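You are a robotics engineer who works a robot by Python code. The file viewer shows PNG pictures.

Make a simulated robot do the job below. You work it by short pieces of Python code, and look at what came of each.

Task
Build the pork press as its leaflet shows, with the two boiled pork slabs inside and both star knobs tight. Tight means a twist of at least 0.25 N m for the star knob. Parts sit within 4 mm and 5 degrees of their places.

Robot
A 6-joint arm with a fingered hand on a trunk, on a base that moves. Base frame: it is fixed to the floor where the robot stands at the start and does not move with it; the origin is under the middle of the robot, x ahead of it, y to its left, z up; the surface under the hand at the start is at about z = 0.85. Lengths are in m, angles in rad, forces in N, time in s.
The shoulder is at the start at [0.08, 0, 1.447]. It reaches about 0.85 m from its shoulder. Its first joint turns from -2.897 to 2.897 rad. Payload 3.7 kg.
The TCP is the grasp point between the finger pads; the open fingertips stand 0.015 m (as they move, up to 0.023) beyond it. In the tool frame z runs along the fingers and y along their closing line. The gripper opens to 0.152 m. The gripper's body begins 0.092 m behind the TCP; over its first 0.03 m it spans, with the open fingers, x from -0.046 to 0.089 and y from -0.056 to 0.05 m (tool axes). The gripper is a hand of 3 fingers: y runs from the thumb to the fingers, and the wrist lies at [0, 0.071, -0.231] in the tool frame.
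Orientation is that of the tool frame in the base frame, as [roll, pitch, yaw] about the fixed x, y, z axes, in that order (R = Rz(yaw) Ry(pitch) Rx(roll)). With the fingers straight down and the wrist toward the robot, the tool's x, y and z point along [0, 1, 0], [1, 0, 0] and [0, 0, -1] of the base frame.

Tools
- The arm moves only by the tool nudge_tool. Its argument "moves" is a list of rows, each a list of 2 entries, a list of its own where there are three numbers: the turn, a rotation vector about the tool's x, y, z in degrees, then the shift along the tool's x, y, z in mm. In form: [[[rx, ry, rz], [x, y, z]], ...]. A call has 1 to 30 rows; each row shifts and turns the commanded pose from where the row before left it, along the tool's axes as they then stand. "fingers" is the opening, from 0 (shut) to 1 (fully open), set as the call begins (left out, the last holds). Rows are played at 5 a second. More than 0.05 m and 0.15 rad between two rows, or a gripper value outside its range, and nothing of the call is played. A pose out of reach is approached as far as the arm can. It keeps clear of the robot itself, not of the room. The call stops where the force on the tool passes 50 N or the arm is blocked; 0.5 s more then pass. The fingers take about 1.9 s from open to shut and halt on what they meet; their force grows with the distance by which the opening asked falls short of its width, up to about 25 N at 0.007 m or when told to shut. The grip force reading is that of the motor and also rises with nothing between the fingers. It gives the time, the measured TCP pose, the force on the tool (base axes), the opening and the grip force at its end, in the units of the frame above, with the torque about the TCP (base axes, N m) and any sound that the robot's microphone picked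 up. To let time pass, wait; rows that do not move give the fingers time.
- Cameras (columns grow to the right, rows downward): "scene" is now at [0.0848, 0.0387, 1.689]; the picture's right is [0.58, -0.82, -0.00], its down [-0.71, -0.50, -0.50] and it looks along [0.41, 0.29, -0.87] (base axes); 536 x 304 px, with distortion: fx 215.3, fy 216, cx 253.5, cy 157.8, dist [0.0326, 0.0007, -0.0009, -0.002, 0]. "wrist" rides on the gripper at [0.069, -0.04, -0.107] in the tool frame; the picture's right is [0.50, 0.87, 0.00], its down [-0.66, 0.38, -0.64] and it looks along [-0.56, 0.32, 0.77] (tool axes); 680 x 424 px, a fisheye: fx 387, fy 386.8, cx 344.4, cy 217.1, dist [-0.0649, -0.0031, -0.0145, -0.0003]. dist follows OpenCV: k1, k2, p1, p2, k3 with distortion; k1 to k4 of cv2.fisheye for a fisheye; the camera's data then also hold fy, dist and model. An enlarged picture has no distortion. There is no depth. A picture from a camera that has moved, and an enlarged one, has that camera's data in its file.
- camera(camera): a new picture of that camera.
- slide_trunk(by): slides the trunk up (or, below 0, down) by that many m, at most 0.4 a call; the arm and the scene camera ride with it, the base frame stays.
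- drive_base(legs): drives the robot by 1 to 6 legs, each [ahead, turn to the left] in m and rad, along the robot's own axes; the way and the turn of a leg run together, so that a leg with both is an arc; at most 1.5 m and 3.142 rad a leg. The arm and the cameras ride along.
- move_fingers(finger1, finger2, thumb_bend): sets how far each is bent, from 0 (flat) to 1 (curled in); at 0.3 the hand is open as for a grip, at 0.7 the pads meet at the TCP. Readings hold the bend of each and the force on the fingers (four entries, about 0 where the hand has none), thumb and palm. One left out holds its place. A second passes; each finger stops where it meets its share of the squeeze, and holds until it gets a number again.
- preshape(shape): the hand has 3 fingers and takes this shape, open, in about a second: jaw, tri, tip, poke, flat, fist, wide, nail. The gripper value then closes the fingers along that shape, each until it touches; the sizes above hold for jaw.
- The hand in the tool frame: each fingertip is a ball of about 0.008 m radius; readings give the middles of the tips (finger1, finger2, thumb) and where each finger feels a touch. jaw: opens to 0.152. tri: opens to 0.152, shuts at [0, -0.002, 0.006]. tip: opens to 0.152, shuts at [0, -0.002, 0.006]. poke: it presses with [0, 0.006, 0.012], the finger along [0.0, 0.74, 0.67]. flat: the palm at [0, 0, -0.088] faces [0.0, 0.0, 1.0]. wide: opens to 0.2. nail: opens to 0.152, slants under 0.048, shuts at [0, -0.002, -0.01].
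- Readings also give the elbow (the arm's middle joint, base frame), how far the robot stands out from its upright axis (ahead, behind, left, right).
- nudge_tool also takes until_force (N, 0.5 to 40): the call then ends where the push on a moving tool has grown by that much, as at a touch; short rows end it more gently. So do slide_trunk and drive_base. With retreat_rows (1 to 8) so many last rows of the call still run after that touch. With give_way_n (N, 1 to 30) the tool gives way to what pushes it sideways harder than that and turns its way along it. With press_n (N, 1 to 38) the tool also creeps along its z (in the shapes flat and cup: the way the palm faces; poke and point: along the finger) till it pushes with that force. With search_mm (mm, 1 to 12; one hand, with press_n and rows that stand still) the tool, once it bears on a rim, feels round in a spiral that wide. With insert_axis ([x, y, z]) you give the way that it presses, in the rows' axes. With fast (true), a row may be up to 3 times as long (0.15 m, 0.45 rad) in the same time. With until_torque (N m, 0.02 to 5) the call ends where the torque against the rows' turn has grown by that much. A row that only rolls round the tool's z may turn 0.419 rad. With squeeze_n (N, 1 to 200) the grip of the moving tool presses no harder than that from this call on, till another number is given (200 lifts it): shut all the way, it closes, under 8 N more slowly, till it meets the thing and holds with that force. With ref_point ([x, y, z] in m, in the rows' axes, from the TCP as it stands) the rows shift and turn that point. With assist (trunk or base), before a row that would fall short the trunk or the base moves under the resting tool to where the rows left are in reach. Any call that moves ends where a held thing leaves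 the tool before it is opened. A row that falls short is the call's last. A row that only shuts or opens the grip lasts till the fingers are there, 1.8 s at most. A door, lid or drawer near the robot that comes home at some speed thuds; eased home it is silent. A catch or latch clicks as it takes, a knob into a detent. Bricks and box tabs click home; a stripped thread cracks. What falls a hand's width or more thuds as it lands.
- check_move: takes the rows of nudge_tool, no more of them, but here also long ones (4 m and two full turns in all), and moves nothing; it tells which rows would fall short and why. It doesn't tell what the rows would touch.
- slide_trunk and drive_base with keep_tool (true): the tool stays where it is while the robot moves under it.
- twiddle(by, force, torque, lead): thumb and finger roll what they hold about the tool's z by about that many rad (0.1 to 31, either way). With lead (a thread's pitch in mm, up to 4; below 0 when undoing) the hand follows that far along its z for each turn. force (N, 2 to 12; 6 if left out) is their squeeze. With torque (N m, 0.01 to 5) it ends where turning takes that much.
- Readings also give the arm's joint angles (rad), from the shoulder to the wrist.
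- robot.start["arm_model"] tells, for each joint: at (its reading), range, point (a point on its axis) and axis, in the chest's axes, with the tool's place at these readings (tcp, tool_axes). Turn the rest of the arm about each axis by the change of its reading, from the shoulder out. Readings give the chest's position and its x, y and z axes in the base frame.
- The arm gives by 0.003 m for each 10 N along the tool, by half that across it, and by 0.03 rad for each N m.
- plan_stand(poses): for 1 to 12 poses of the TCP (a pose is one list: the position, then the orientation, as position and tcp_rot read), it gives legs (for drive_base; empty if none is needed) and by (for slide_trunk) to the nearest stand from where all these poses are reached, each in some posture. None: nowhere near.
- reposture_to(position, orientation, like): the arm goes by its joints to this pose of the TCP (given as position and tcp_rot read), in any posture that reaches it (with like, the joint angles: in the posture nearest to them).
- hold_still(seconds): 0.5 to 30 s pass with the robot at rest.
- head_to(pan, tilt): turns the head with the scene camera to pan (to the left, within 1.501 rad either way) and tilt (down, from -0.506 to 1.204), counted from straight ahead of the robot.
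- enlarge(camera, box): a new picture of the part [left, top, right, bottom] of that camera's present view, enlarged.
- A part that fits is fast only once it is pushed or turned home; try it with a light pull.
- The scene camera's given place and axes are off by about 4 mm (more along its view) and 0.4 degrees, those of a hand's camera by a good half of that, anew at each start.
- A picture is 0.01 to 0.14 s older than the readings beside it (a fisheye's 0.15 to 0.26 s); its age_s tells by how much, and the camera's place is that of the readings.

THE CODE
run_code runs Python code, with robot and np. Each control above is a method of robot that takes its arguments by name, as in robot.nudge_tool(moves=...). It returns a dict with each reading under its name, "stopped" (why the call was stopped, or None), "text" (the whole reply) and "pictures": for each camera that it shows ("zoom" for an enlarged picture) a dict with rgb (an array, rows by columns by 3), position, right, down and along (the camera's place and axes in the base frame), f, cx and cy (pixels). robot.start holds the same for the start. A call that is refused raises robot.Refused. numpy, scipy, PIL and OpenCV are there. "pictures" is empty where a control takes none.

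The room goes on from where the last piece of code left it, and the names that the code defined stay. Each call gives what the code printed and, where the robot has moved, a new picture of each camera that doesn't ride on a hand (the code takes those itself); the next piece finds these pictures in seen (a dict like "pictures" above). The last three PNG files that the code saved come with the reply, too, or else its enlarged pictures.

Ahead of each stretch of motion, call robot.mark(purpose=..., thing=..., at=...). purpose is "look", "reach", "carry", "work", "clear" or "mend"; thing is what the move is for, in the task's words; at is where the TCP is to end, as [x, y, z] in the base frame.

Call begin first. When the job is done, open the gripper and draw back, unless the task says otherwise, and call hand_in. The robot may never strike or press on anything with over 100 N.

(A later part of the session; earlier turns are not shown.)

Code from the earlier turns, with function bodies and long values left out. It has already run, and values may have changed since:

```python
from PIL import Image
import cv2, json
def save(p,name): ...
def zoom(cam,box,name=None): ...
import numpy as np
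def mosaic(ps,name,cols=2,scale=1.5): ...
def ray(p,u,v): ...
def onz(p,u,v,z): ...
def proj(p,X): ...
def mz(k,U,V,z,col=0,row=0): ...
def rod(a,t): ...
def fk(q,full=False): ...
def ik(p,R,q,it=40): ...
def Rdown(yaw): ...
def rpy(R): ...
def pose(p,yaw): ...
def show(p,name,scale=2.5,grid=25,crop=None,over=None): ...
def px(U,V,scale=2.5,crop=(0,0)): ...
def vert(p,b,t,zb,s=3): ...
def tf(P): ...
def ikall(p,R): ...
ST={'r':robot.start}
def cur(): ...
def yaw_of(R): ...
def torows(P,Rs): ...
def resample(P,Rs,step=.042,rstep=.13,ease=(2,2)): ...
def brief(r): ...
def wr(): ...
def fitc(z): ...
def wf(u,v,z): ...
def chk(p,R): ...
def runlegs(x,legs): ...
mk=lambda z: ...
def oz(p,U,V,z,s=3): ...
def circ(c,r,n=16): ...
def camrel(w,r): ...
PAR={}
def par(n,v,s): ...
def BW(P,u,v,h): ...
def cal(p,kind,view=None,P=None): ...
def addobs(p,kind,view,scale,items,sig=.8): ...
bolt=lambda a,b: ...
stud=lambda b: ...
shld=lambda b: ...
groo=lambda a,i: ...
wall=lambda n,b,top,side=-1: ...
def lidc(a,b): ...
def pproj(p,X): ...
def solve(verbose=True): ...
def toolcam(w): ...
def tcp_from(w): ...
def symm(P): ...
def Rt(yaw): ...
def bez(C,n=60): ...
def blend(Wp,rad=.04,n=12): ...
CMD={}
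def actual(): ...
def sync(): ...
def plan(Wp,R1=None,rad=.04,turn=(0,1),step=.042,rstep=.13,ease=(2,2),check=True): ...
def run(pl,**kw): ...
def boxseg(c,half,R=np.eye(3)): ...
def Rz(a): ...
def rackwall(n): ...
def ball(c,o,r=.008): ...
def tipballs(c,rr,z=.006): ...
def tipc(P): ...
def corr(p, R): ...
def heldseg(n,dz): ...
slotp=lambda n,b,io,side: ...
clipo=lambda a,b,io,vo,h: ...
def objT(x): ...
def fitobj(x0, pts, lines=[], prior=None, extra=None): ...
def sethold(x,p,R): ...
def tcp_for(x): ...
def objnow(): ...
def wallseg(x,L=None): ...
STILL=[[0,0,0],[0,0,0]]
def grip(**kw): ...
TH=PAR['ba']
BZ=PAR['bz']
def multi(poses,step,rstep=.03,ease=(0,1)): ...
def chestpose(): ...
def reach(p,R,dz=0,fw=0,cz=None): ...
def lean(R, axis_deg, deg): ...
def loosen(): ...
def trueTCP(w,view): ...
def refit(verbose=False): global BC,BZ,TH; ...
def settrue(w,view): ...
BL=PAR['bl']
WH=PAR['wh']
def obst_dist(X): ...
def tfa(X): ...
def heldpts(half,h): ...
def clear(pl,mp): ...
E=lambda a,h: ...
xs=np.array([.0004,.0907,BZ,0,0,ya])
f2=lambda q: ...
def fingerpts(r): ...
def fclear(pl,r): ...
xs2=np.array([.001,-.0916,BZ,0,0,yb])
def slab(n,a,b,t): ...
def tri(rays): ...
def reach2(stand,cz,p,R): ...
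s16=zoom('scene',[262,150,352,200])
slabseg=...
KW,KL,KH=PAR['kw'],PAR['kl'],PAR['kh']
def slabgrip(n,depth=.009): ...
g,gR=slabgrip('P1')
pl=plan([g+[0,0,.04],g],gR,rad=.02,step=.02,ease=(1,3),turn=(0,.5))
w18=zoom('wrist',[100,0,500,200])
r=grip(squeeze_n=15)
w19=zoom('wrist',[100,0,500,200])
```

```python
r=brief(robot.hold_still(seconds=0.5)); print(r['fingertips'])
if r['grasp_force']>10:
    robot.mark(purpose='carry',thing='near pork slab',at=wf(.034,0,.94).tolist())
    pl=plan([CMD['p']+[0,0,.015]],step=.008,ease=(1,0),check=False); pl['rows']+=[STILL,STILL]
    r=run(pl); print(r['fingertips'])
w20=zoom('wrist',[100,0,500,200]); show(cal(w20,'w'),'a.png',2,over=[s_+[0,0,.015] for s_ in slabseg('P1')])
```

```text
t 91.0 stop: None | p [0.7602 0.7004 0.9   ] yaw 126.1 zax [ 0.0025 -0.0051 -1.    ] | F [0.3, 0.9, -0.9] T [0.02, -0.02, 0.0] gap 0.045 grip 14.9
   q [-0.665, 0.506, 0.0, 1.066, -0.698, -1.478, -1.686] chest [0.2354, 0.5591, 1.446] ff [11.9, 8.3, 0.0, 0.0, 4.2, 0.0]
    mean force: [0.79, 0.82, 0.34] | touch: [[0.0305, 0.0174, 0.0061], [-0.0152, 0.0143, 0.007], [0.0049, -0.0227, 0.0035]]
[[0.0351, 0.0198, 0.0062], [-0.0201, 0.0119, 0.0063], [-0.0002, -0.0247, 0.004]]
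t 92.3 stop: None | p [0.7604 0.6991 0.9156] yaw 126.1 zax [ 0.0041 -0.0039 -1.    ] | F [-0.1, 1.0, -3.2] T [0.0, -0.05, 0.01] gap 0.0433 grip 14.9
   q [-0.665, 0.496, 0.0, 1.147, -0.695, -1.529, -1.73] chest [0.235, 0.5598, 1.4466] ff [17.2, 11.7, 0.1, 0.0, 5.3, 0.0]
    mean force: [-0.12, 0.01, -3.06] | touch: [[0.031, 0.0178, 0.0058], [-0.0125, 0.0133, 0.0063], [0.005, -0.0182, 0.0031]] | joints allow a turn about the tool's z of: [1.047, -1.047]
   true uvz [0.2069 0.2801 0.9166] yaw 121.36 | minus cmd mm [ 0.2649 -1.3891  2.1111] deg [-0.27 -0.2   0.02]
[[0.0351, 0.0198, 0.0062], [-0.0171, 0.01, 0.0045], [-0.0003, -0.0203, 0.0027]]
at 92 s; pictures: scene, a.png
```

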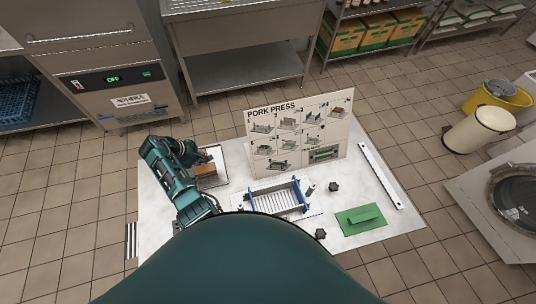

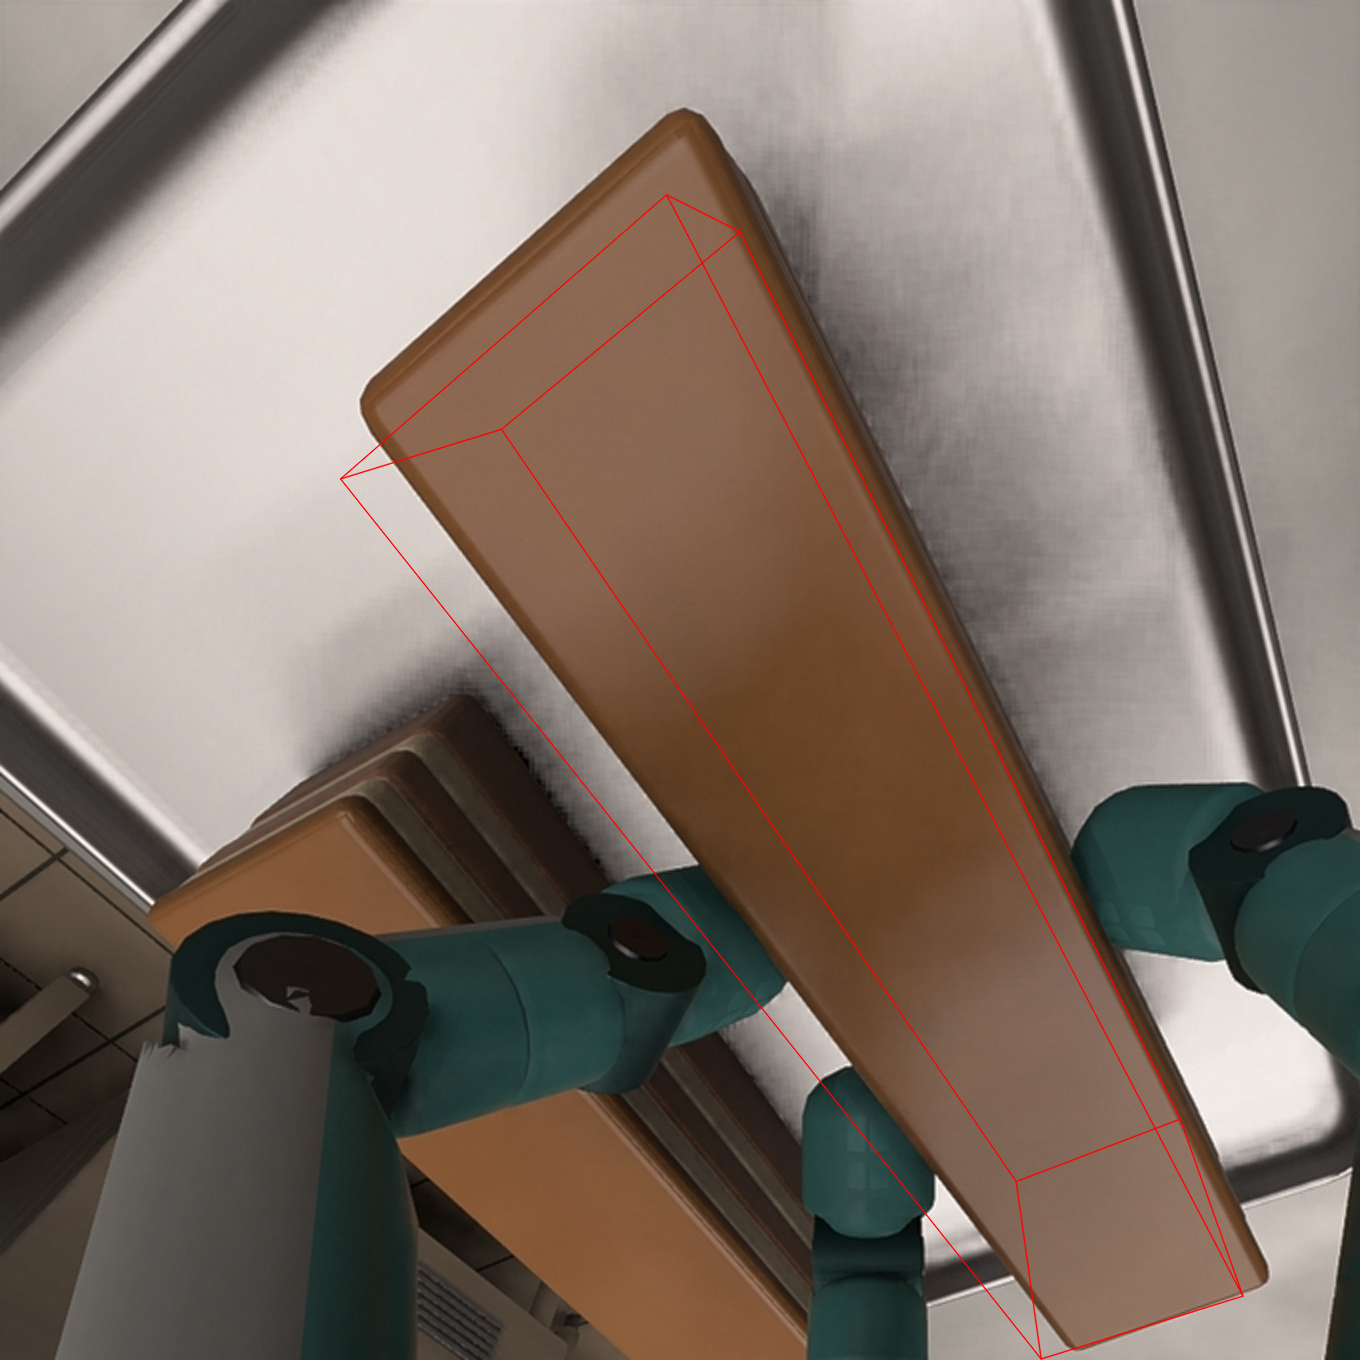

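```python
s20=zoom('scene',[170,140,250,200]); show(s20,'a.png',3)
w20b=zoom('wrist',[280,150,560,400]); show(w20b,'b.png',2)
print(robot.camera(camera='wrist')['text'])
```

```text
taken
at 92 s; pictures: a.png, b.png
```

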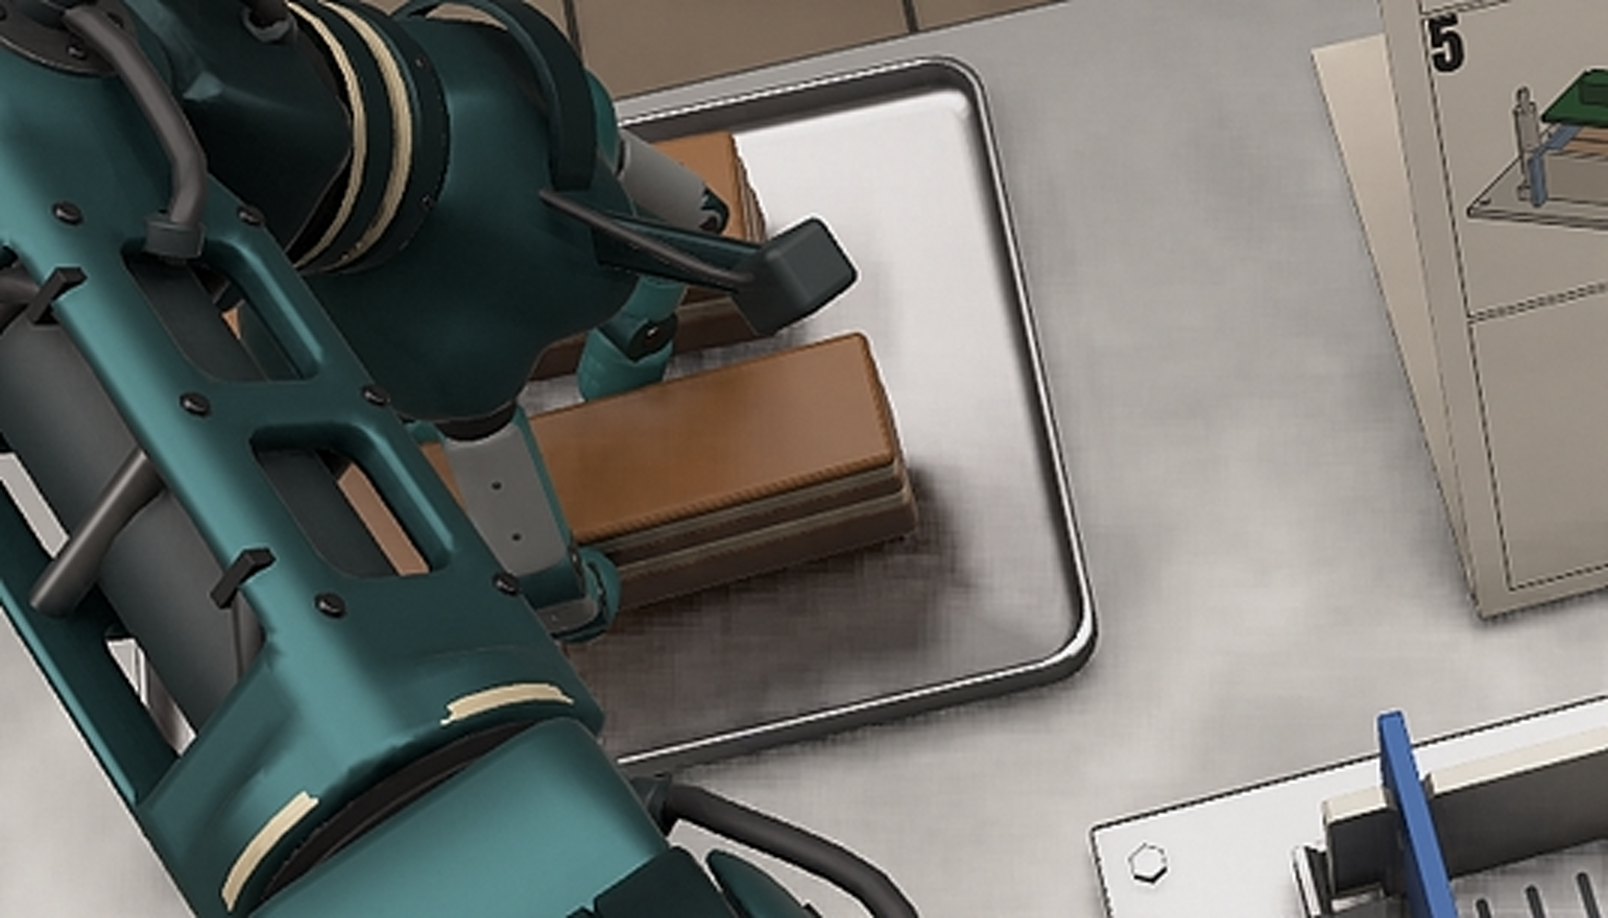

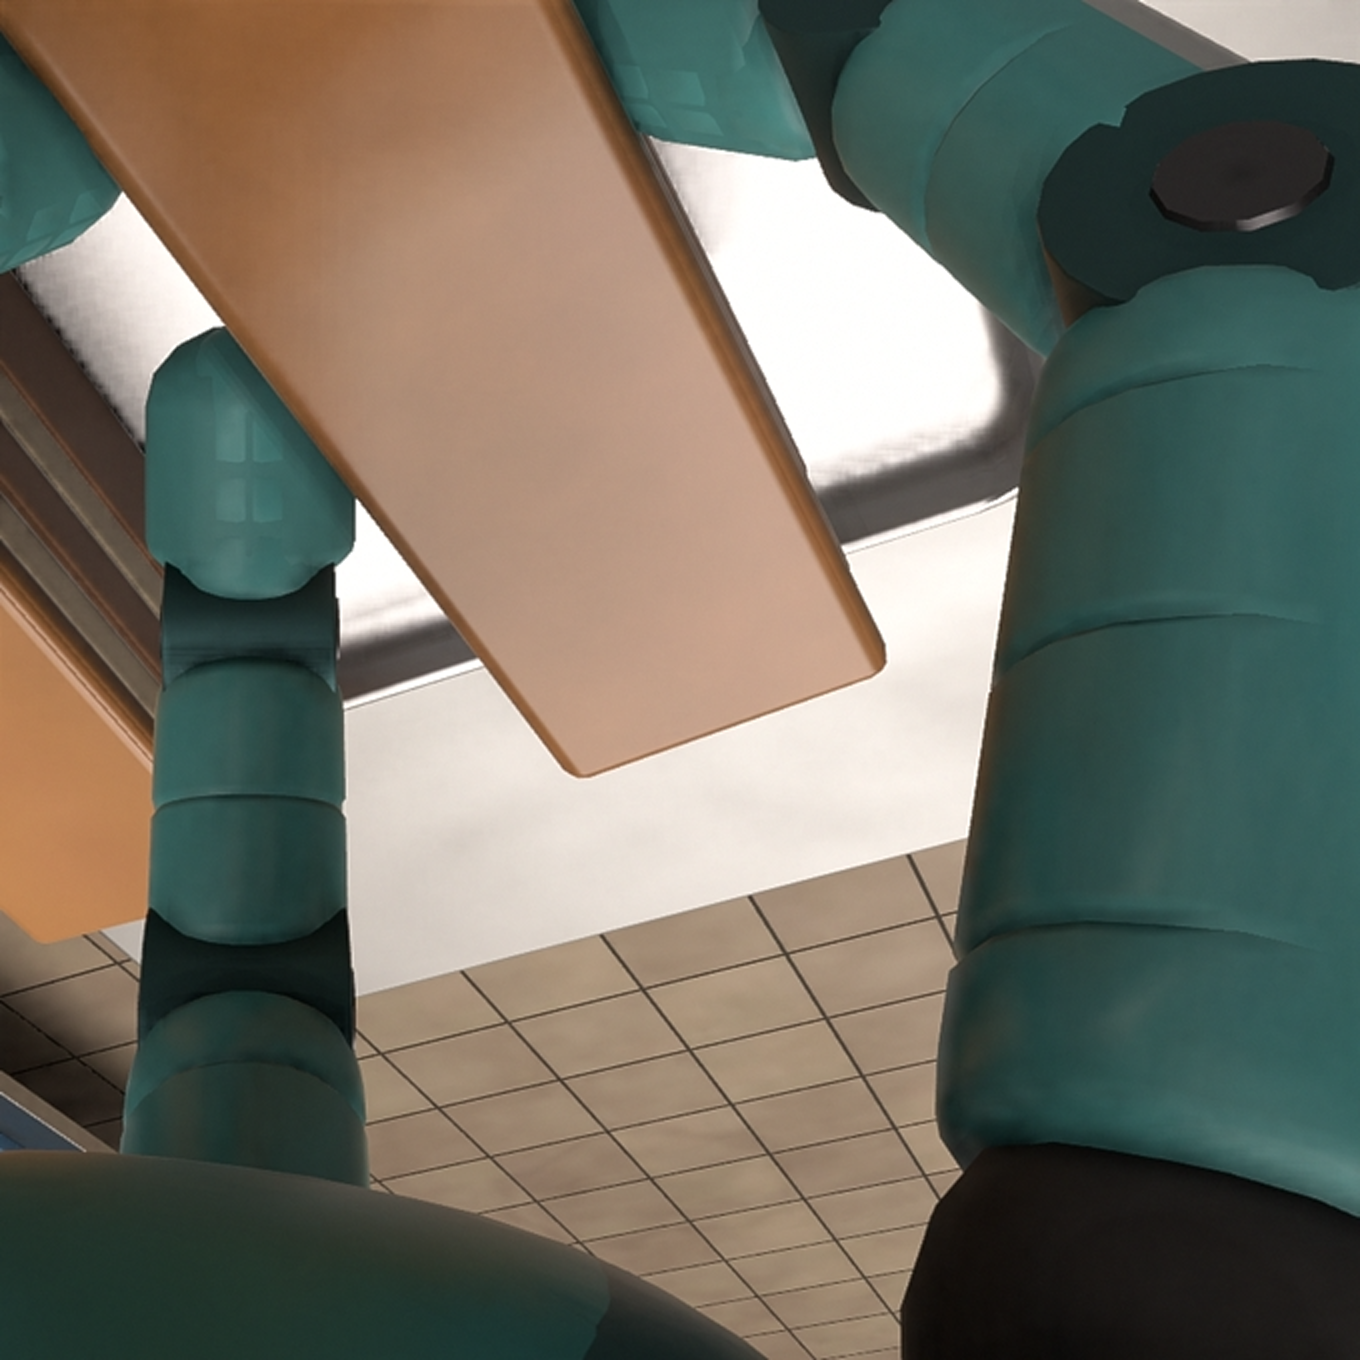

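```python
def outline(p,seed,sc,kind='pork',n=120,thr=None):
    im=cv2.GaussianBlur(np.asarray(p['rgb']).astype(np.float32),(0,0),.7); S=im.sum(2)+1
    if kind=='pork': ch=(im[...,0]-im[...,2])/S; t=thr or .095
    else: ch=(im[...,1]-im[...,0])/S; t=thr or .06
    m=(ch>t).astype(np.uint8)
    if kind!='pork': m&=((im[...,1]-im[...,2])/S>.05).astype(np.uint8)
    m=cv2.morphologyEx(m,cv2.MORPH_OPEN,np.ones((3,3),np.uint8))
    _,lab=cv2.connectedComponents(m); u,v=px(*seed,sc); m=(lab==lab[int(v),int(u)]).astype(np.uint8)
    cs,_=cv2.findContours(m,cv2.RETR_EXTERNAL,cv2.CHAIN_APPROX_NONE); c=max(cs,key=len)[:,0,:]
    mb=cv2.GaussianBlur(m.astype(np.float32),(0,0),2); gy,gx=np.gradient(mb); out=[]
    H,W_=m.shape
    for x,y in c:
        g=-np.array([gx[y,x],gy[y,x]]); ng=np.linalg.norm(g)
        if ng<1e-3: continue
        g/=ng; q=np.round([x,y]+g*4).astype(int)
        if not(2<=q[0]<W_-2 and 2<=q[1]<H-2) or min(x,y)<3 or x>W_-4 or y>H-4: continue
        col=im[q[1],q[0]]; finger=col[1]>col[0]*1.15 and col[2]>col[0]*1.1 and col[1]>col[2]*.95
        if finger or col.sum()<130 or ch[q[1],q[0]]>t*.75: continue
        out.append([x+g[0]*.5,y+g[1]*.5])
    out=np.array(out); return out[np.linspace(0,len(out)-1,min(n,len(out))).astype(int)]
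EDG=[(i,j) for i in range(8) for j in range(i+1,8) if bin(i^j).count('1')==1]
SG=np.array([[a,b,d] for a in(-1,1) for b in(-1,1) for d in(-1,1)],float)
from scipy.spatial import ConvexHull
def silres(cam,uv,c,R,half,rho):
    V=c+(SG*(np.array(half)-rho))@R.T; o=np.array(cam['position']); D=V-o; D_=np.linalg.norm(D,axis=1)
    h=ConvexHull(pproj(cam,V)).vertices; dirs=np.c_[(uv[:,0]-cam['cx'])/cam['f'],(uv[:,1]-cam['cy'])/cam['f'],np.ones(len(uv))]@np.array([cam['right'],cam['down'],cam['along']])
    dirs/=np.linalg.norm(dirs,axis=1)[:,None]; best=np.full(len(uv),-9.); cen=(c-o)
    for i,j in zip(h,np.roll(h,1)):
        n=np.cross(D[i],D[j]); n/=np.linalg.norm(n); n*=-np.sign(n@cen)
        e=V[j]-V[i]; e/=np.linalg.norm(e); de=dirs@e
        dist=np.abs((dirs@D[i]-de*(e@D[i]))/(1-de**2)); dist=np.clip(dist,D_.min()*.7,D_.max())
        best=np.maximum(best,dirs@n-rho/dist)
    return best*cam['f']
def fitsil(x0,views,half,rho,h0,pts=[],prior=None,sig=1.5):
    def ex(x):
        c,R=objT(x); return np.concatenate([silres(cam,uv,c+R@[0,0,h0],R,half,rho)/sig for cam,uv in views])
    return fitobj(x0,pts,prior=prior,extra=ex)
def blockseg(x,half,h0=None):
    c,R=objT(np.array(x,float)); return boxseg(c+R@[0,0,half[2] if h0 is None else h0],half,R)
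def showpts(cam,name,sc,over,uv):
    M=show(cam,name,sc,over=over)
    for u,v in uv: cv2.circle(M,(int((u+.5)*sc),int((v+.5)*sc)),2,(0,0,255),-1)
    Image.fromarray(M).save(name)
KHALF=[KW,KL,KH/2]
# reference: slab still on the tray
u18=outline(w18,(700,600),2); x18=fitsil([.197,.281,.8535,0,0,.023],[(cal(w18,'w'),u18)],KHALF,.0025,KH/2,prior=np.array([.01,.01,.01,.05,.05,.05]))
u20=outline(w20,(750,600),2); u20b=outline(w20b,(500,400),2); us=outline(s20,(750,430),3)
x20=fitsil([.192,.281,.8685,0,0,.023],[(cal(w20,'w'),u20),(cal(w20b,'w'),u20b),(cal(s20,'s'),us)],KHALF,.0025,KH/2,prior=np.array([.01,.01,.01,.2,.2,.1]))
showpts(cal(w20,'w'),'a.png',1.6,blockseg(x20,KHALF),u20); showpts(cal(s20,'s'),'b.png',2.5,blockseg(x20,KHALF),us)
c,R=objT(x20); print('tips in slab frame',[(R.T@(ST['p']+ST['R']@np.array(t)-c)).round(4) for t in r['fingertips']])
```

```text
pos [0.1971 0.2812 0.8556] +- [0.0001 0.0001 0.0003] rot deg [-0.97 -0.43  1.21] +- [0.23 0.32 0.1 ] rest [] rms 0.46 max 1.8
pos [0.1937 0.2782 0.8713] +- [0.0001 0.0001 0.0002] rot deg [ 0.75 -3.56  1.37] +- [0.19 0.14 0.06] rest [] rms 3.69 max 22.1
tips in slab frame [array([-0.0246,  0.0016,  0.0405]), array([0.0255, 0.0192, 0.039 ]), array([ 0.0262, -0.0154,  0.0413])]
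at 92 s; pictures: a.png, b.png
```

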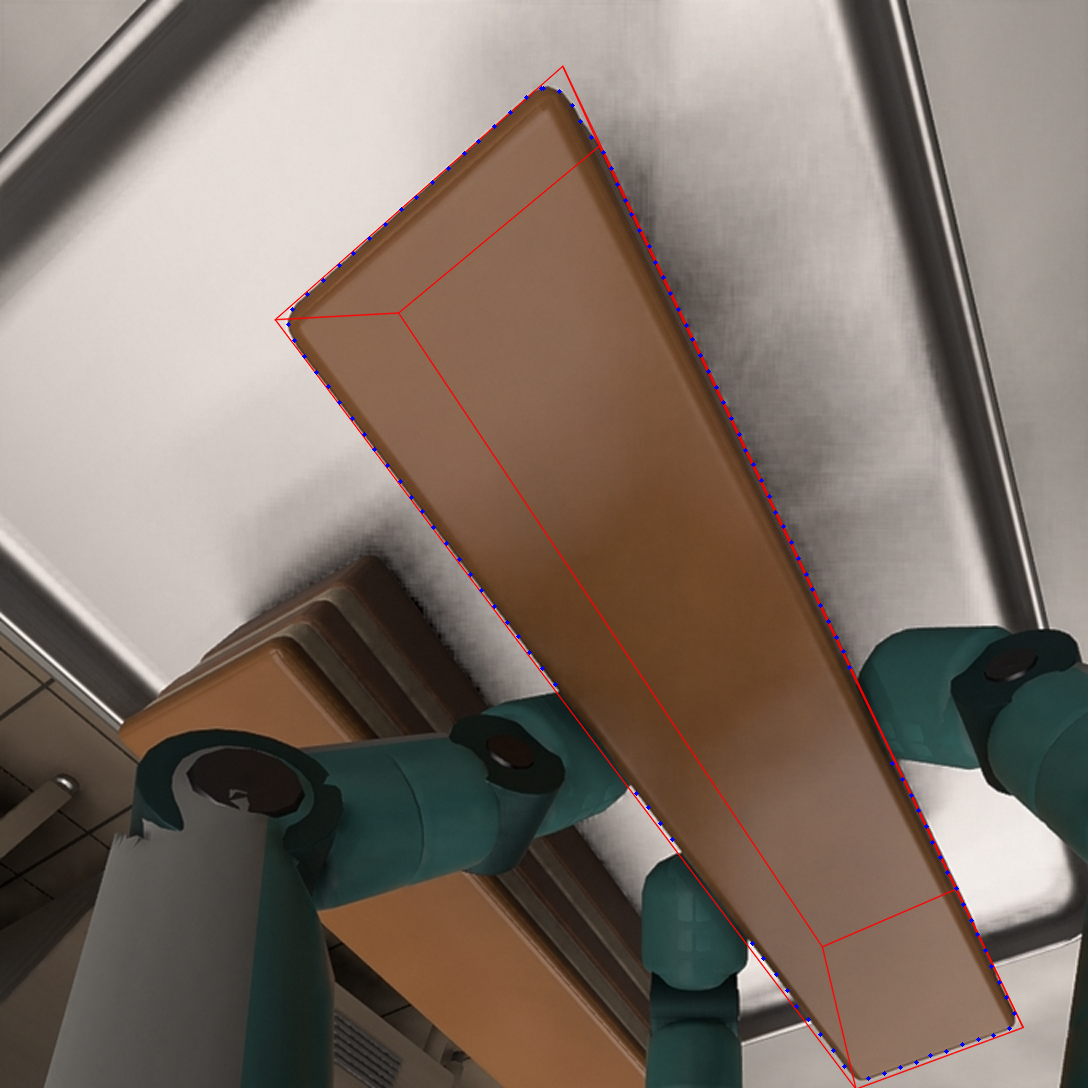

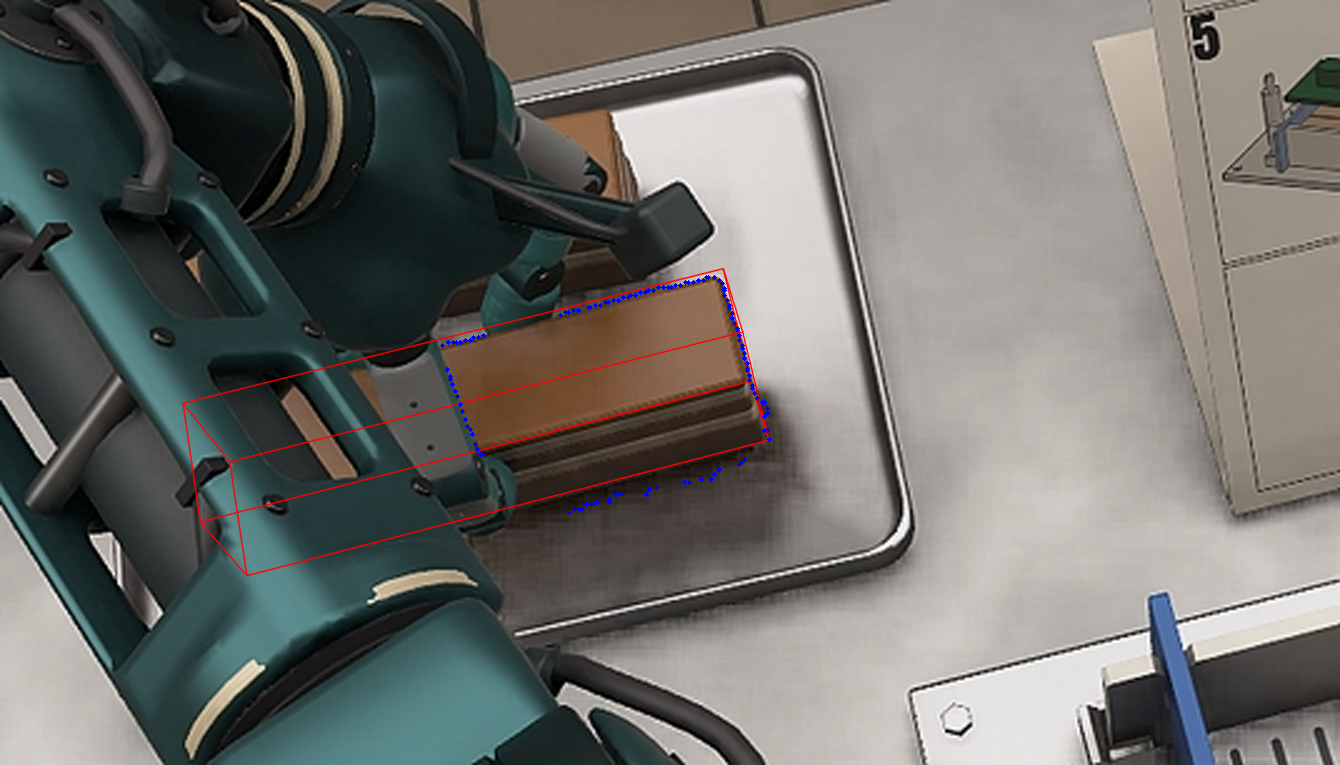

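```python
sethold(x20,ST['p'],ST['R'])
tp,tR=tcp_for([.022,0,BZ+WH+.010,0,0,0]); print(tf(tp),yaw_of(tR),tR[:,2])
gp,gR=corr(tp,tR)
pl=plan([CMD['p']+[0,0,.05],wf(.075,.22,1.003),wf(.066,.04,1.003),gp],gR,rad=[.03,.07,.04],step=.03,ease=(4,4),turn=(.15,.85))
mpk=heldpts([KW,KL],KH); print(clear(pl,mpk)); print(fclear(pl,.04))
print([f2(reach(p,R)) for p,R in zip(pl['P'],pl['Rs'])][::2])
```

```text
[0.038  0.0021 0.9783] 124.78292237507083 [-0.0575 -0.0223 -0.9981]
18 rows: every row is in reach
[0.17  0.17  0.168 0.159 0.137 0.109 0.082 0.058 0.041 0.031 0.027 0.026 0.024 0.02  0.017 0.021 0.029 0.036]
[0.178 0.178 0.179 0.181 0.173 0.151 0.129 0.107 0.083 0.058 0.036 0.027 0.036 0.056 0.079 0.09  0.092 0.093 0.094]
[(1.13, -1.52, -1.72), (1.2, -1.57, -1.77), (1.41, -1.7, -1.87), (1.71, -1.83, -1.99), (1.95, -1.9, -2.1), (2.08, -1.88, -2.23), (2.11, -1.81, -2.37), (2.09, -1.72, -2.5), (2.08, -1.62, -2.56), (2.08, -1.58, -2.59)]
at 92 s; pictures: scene
```

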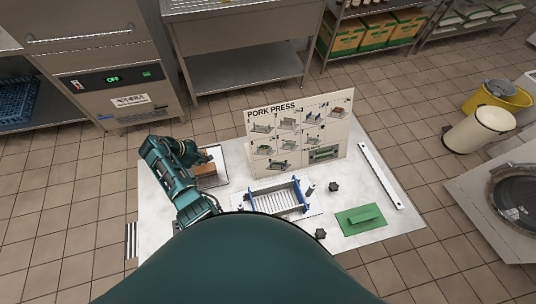

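```python
r=run(pl); print(r['fingertips']); xo=objnow()
w21=zoom('wrist',[100,0,500,200]); show(cal(w21,'w'),'a.png',2,over=blockseg(xo,KHALF))
w21b=zoom('wrist',[300,0,640,330]); show(w21b,'b.png',2.2)
s21=zoom('scene',[240,165,330,222]); show(s21,'c.png',3)
```

```text
t 96.4 stop: None | p [0.6147 0.4084 0.9781] yaw 124.6 zax [-0.0585 -0.0155 -0.9982] | F [-0.2, -0.3, -2.9] T [-0.05, -0.06, 0.02] gap 0.0432 grip 15.6
   q [0.087, 0.021, 0.0, 2.086, -0.454, -1.576, -2.59] chest [0.2351, 0.56, 1.446] ff [17.0, 11.8, 0.0, 0.0, 5.2, 0.0]
    touch: [[0.0318, 0.0182, 0.0056], [-0.0129, 0.0134, 0.0071], [0.0051, -0.0176, 0.0037]] | joints allow a turn about the tool's z of: [0.873, -0.349]
   true uvz [0.0359 0.0029 0.9791] yaw 119.76 | minus cmd mm [-1.7758 -0.6131  2.8447] deg [ 0.06 -0.24 -0.18]
[[0.0351, 0.0198, 0.0062], [-0.0168, 0.009, 0.0044], [-0.0003, -0.0203, 0.0027]]
held at [0.02   0.0011 0.9347] rot [ 0.33 -0.07 -0.21]
at 96 s; pictures: scene, a.png, b.png, c.png
```

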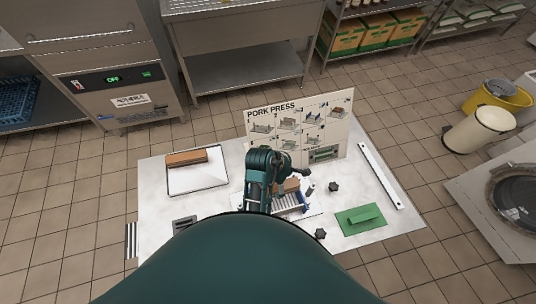

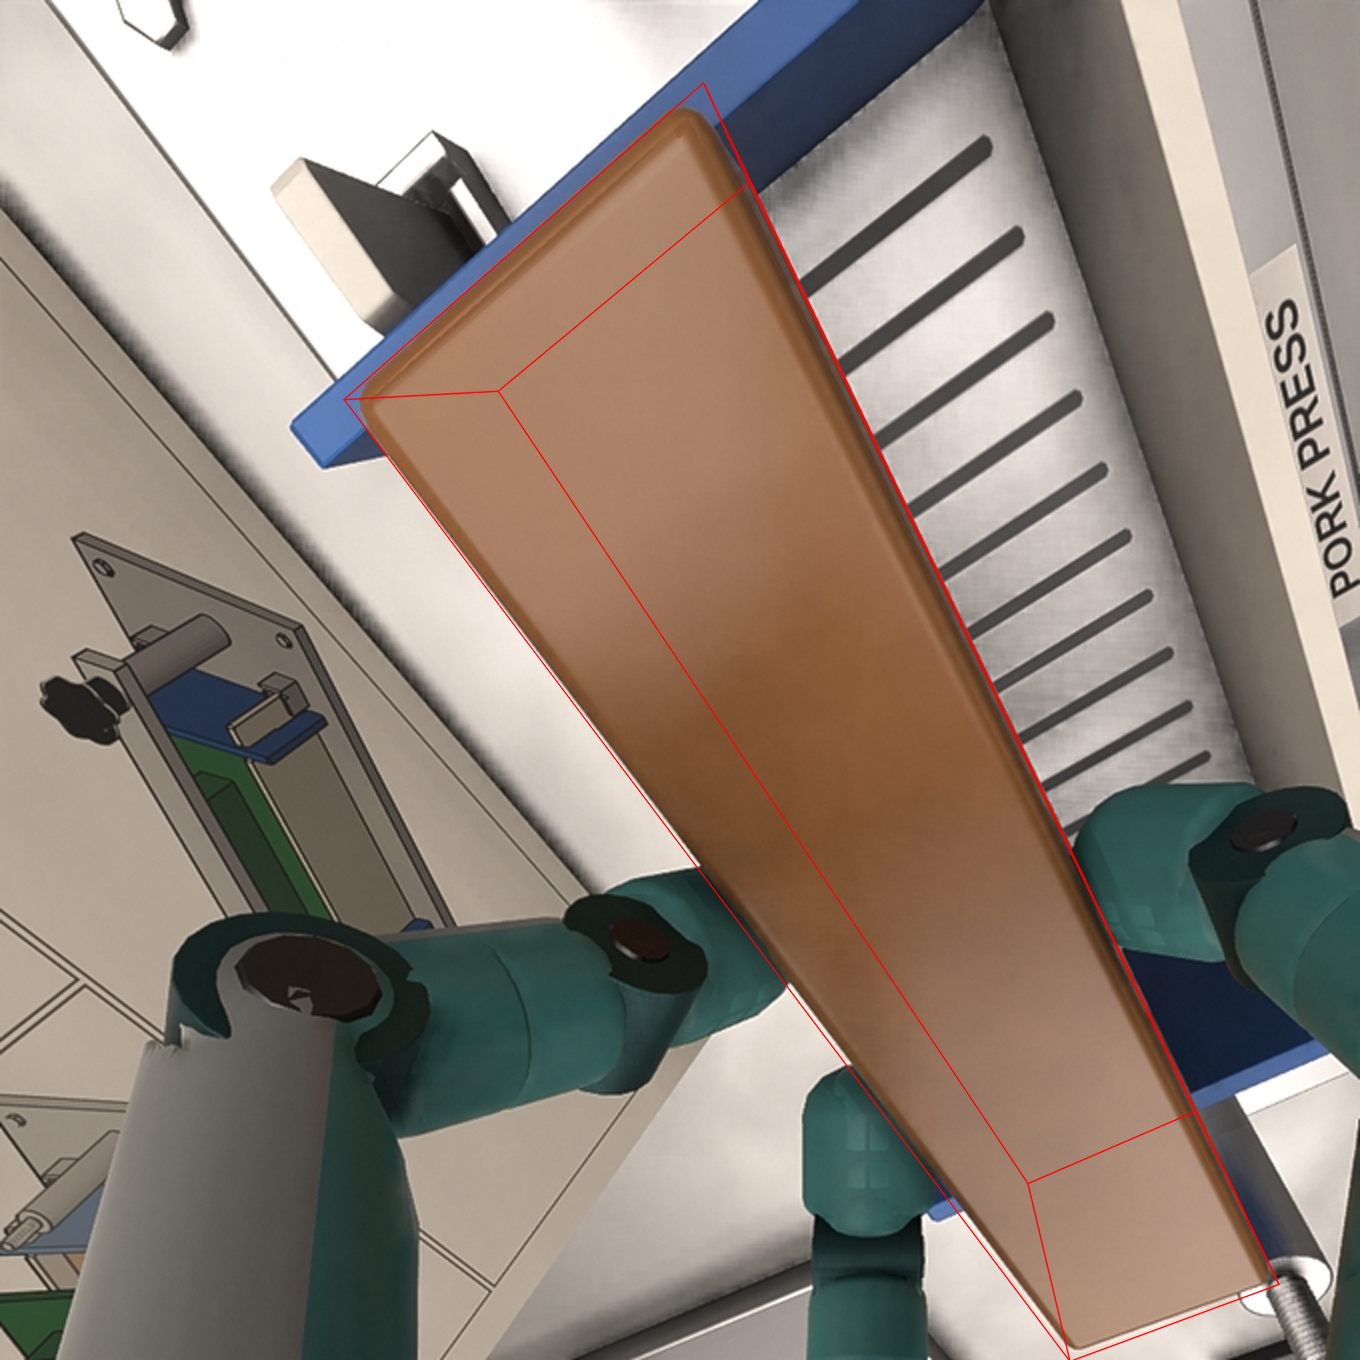

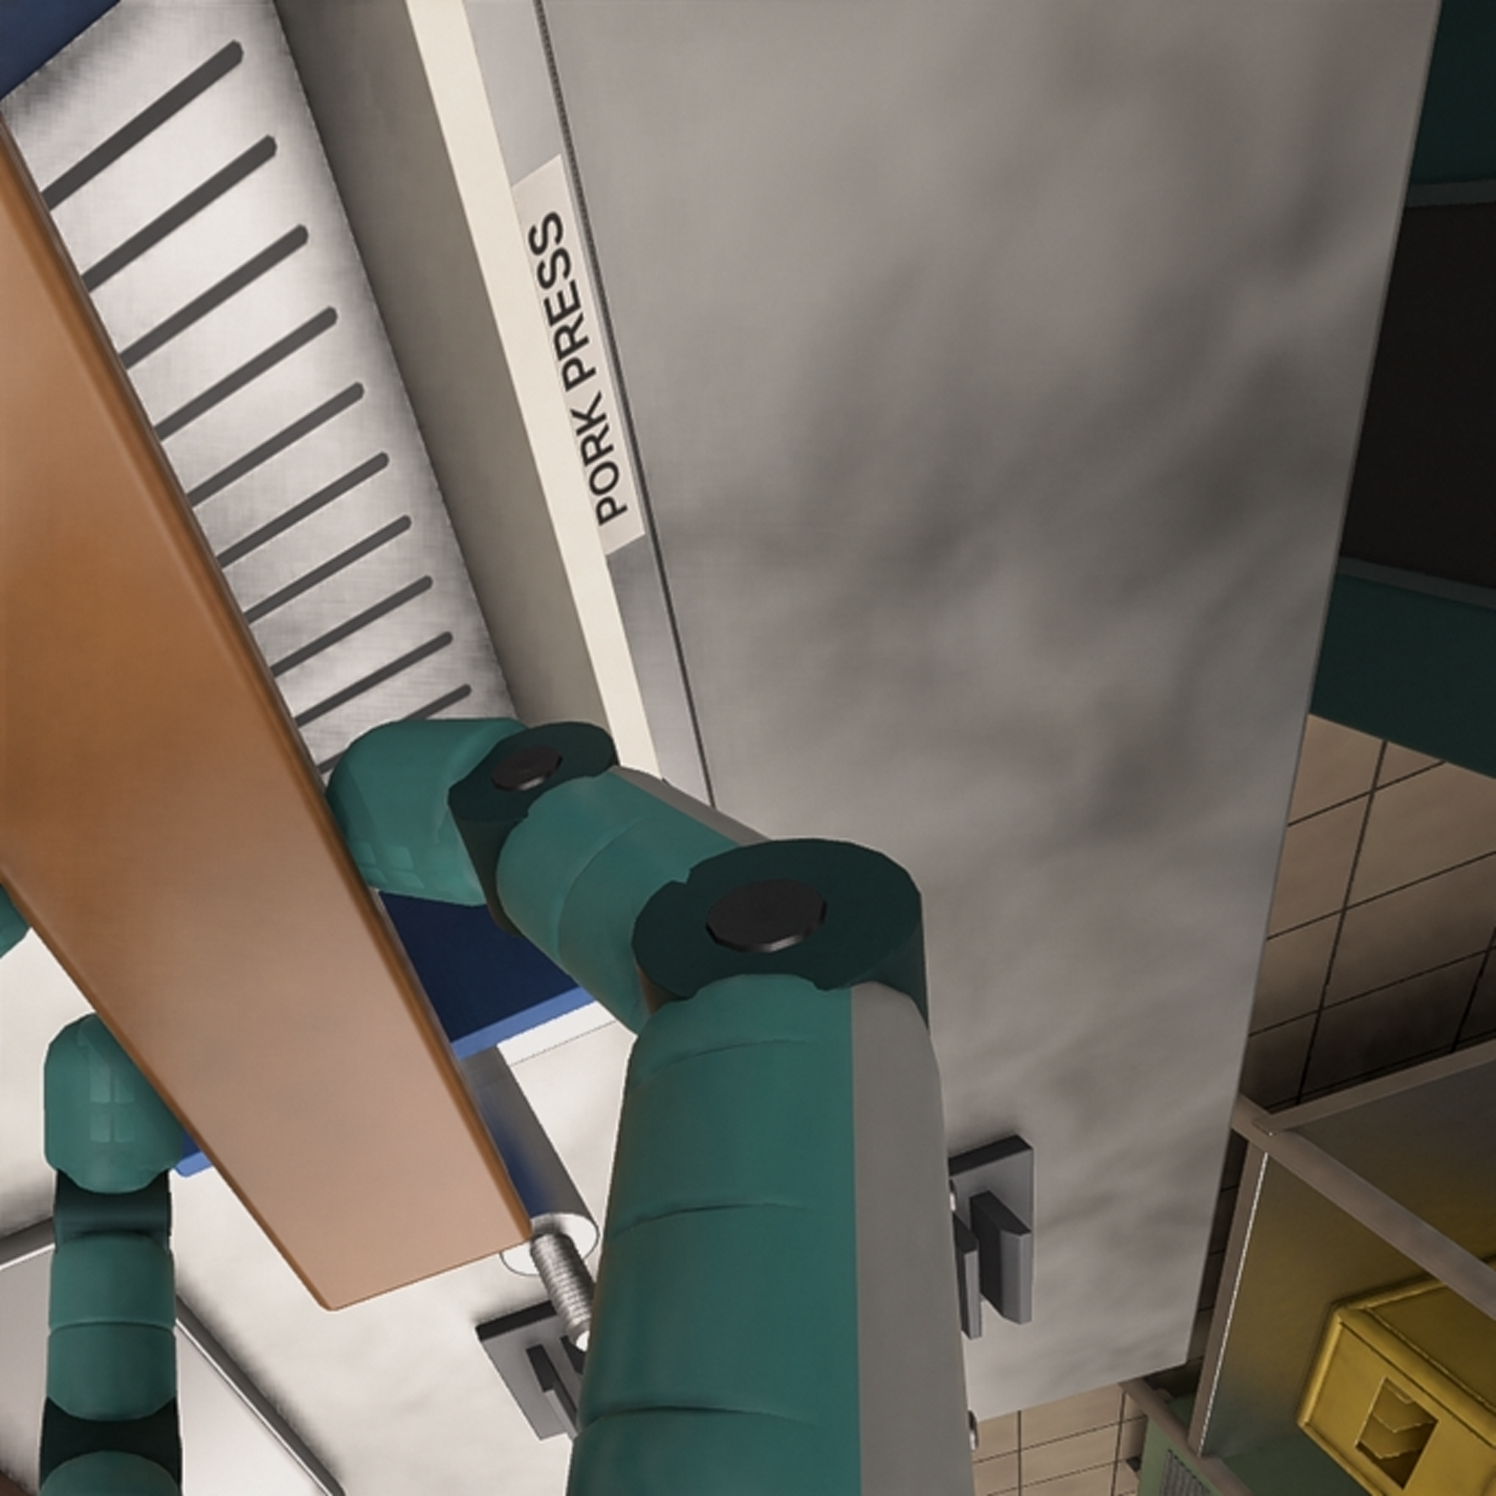

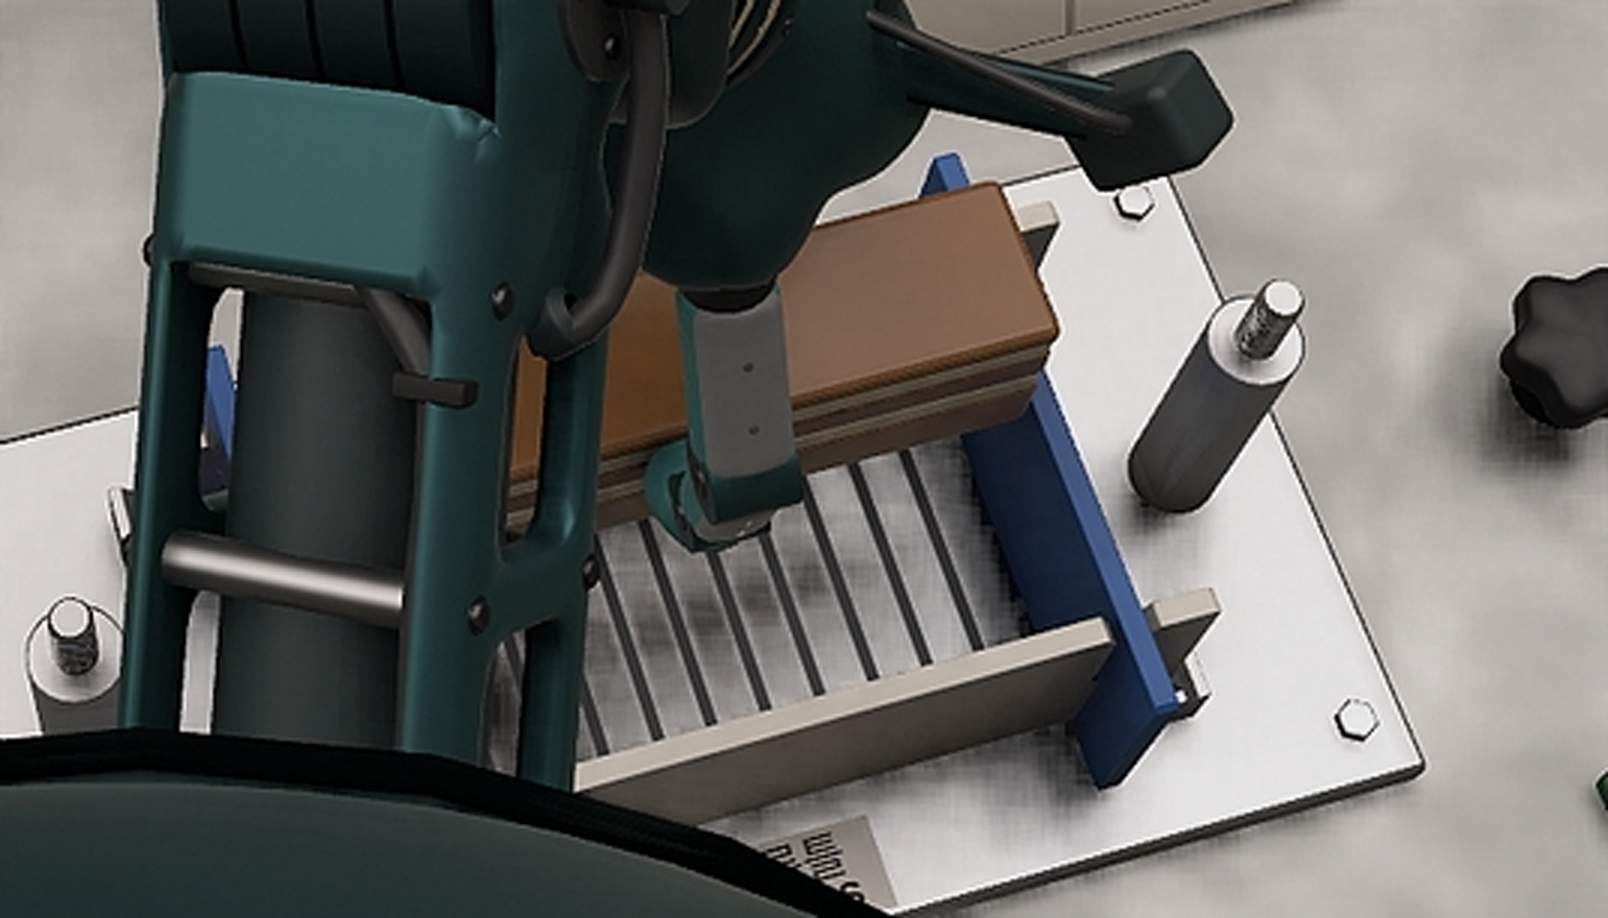

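```python
addobs(w21,'w','w21',2,[(groo(-1,11),(982,146)),(groo(-1,10),(1015,236)),(groo(-1,8),(1074,398)),(groo(-1,6),(1125,536)),(groo(-1,4),(1167,653)),(groo(-1,2),(1206,756)),(clipo(1,-1,-1,1,1),(433,131))],1.0)
addobs(w21b,'w','w21',2.2,[(shld(1),(550,1244))],1.5)
addobs(s21,'s','v5',3,[(bolt(-1,-1),(1357,718)),(stud(-1),(1281,298)),(stud(1),(70,617)),(shld(-1),(1256,340)),(bolt(1,-1),(1134,200))])
refit(); settrue(w21,'w21')
cA,cS=cal(w21,'w','w21'),cal(s21,'s','v5')
us=np.array([px(u,v,3) for u,v in[(820,225),(900,204),(985,182),(1012,213),(1031,258),(1050,305),(1045,372),(805,474),(900,450),(1010,422),(600,527)]*4])
u21=outline(w21,(750,600),2)
x=fitsil([.021,0,.934,0,0,0],[(cA,u21),(cS,us)],KHALF,.0025,KH/2,prior=np.array([.01,.01,.01,.2,.2,.1]))
x_w=fitsil([.021,0,.934,0,0,0],[(cA,u21)],KHALF,.0025,KH/2,prior=np.array([.01,.01,.01,.2,.2,.1]))
showpts(cA,'a.png',1.6,blockseg(x,KHALF),u21); showpts(cS,'b.png',2.5,blockseg(x,KHALF),us)
sethold(x,ST['p'],ST['R']); c,R=objT(x); print('tips in slab frame',[(R.T@(ST['p']+ST['R']@np.array(t)-c)).round(4) for t in r['fingertips']])
```

```text
true [0.0367 0.0034 0.9775] yaw 119.73 true-read mm [ 0.6463  0.4974 -1.551 ] true-cmd [-1.1294 -0.1161  1.2937] [ 0.04 -0.25 -0.22]
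pos [0.0207 0.001  0.9336] +- [0.0001 0.0001 0.0004] rot deg [-0.25 -0.12 -0.18] +- [0.31 0.3  0.1 ] rest [] rms 0.69 max 2.9
pos [0.0207 0.0011 0.9335] +- [0.0001 0.0002 0.0004] rot deg [-0.24 -0.05 -0.12] +- [0.36 0.36 0.11] rest [] rms 0.55 max 2.7
tips in slab frame [array([-0.0245,  0.0019,  0.0401]), array([0.0259, 0.0184, 0.0388]), array([ 0.0263, -0.0152,  0.0407])]
at 96 s; pictures: a.png, b.png
```

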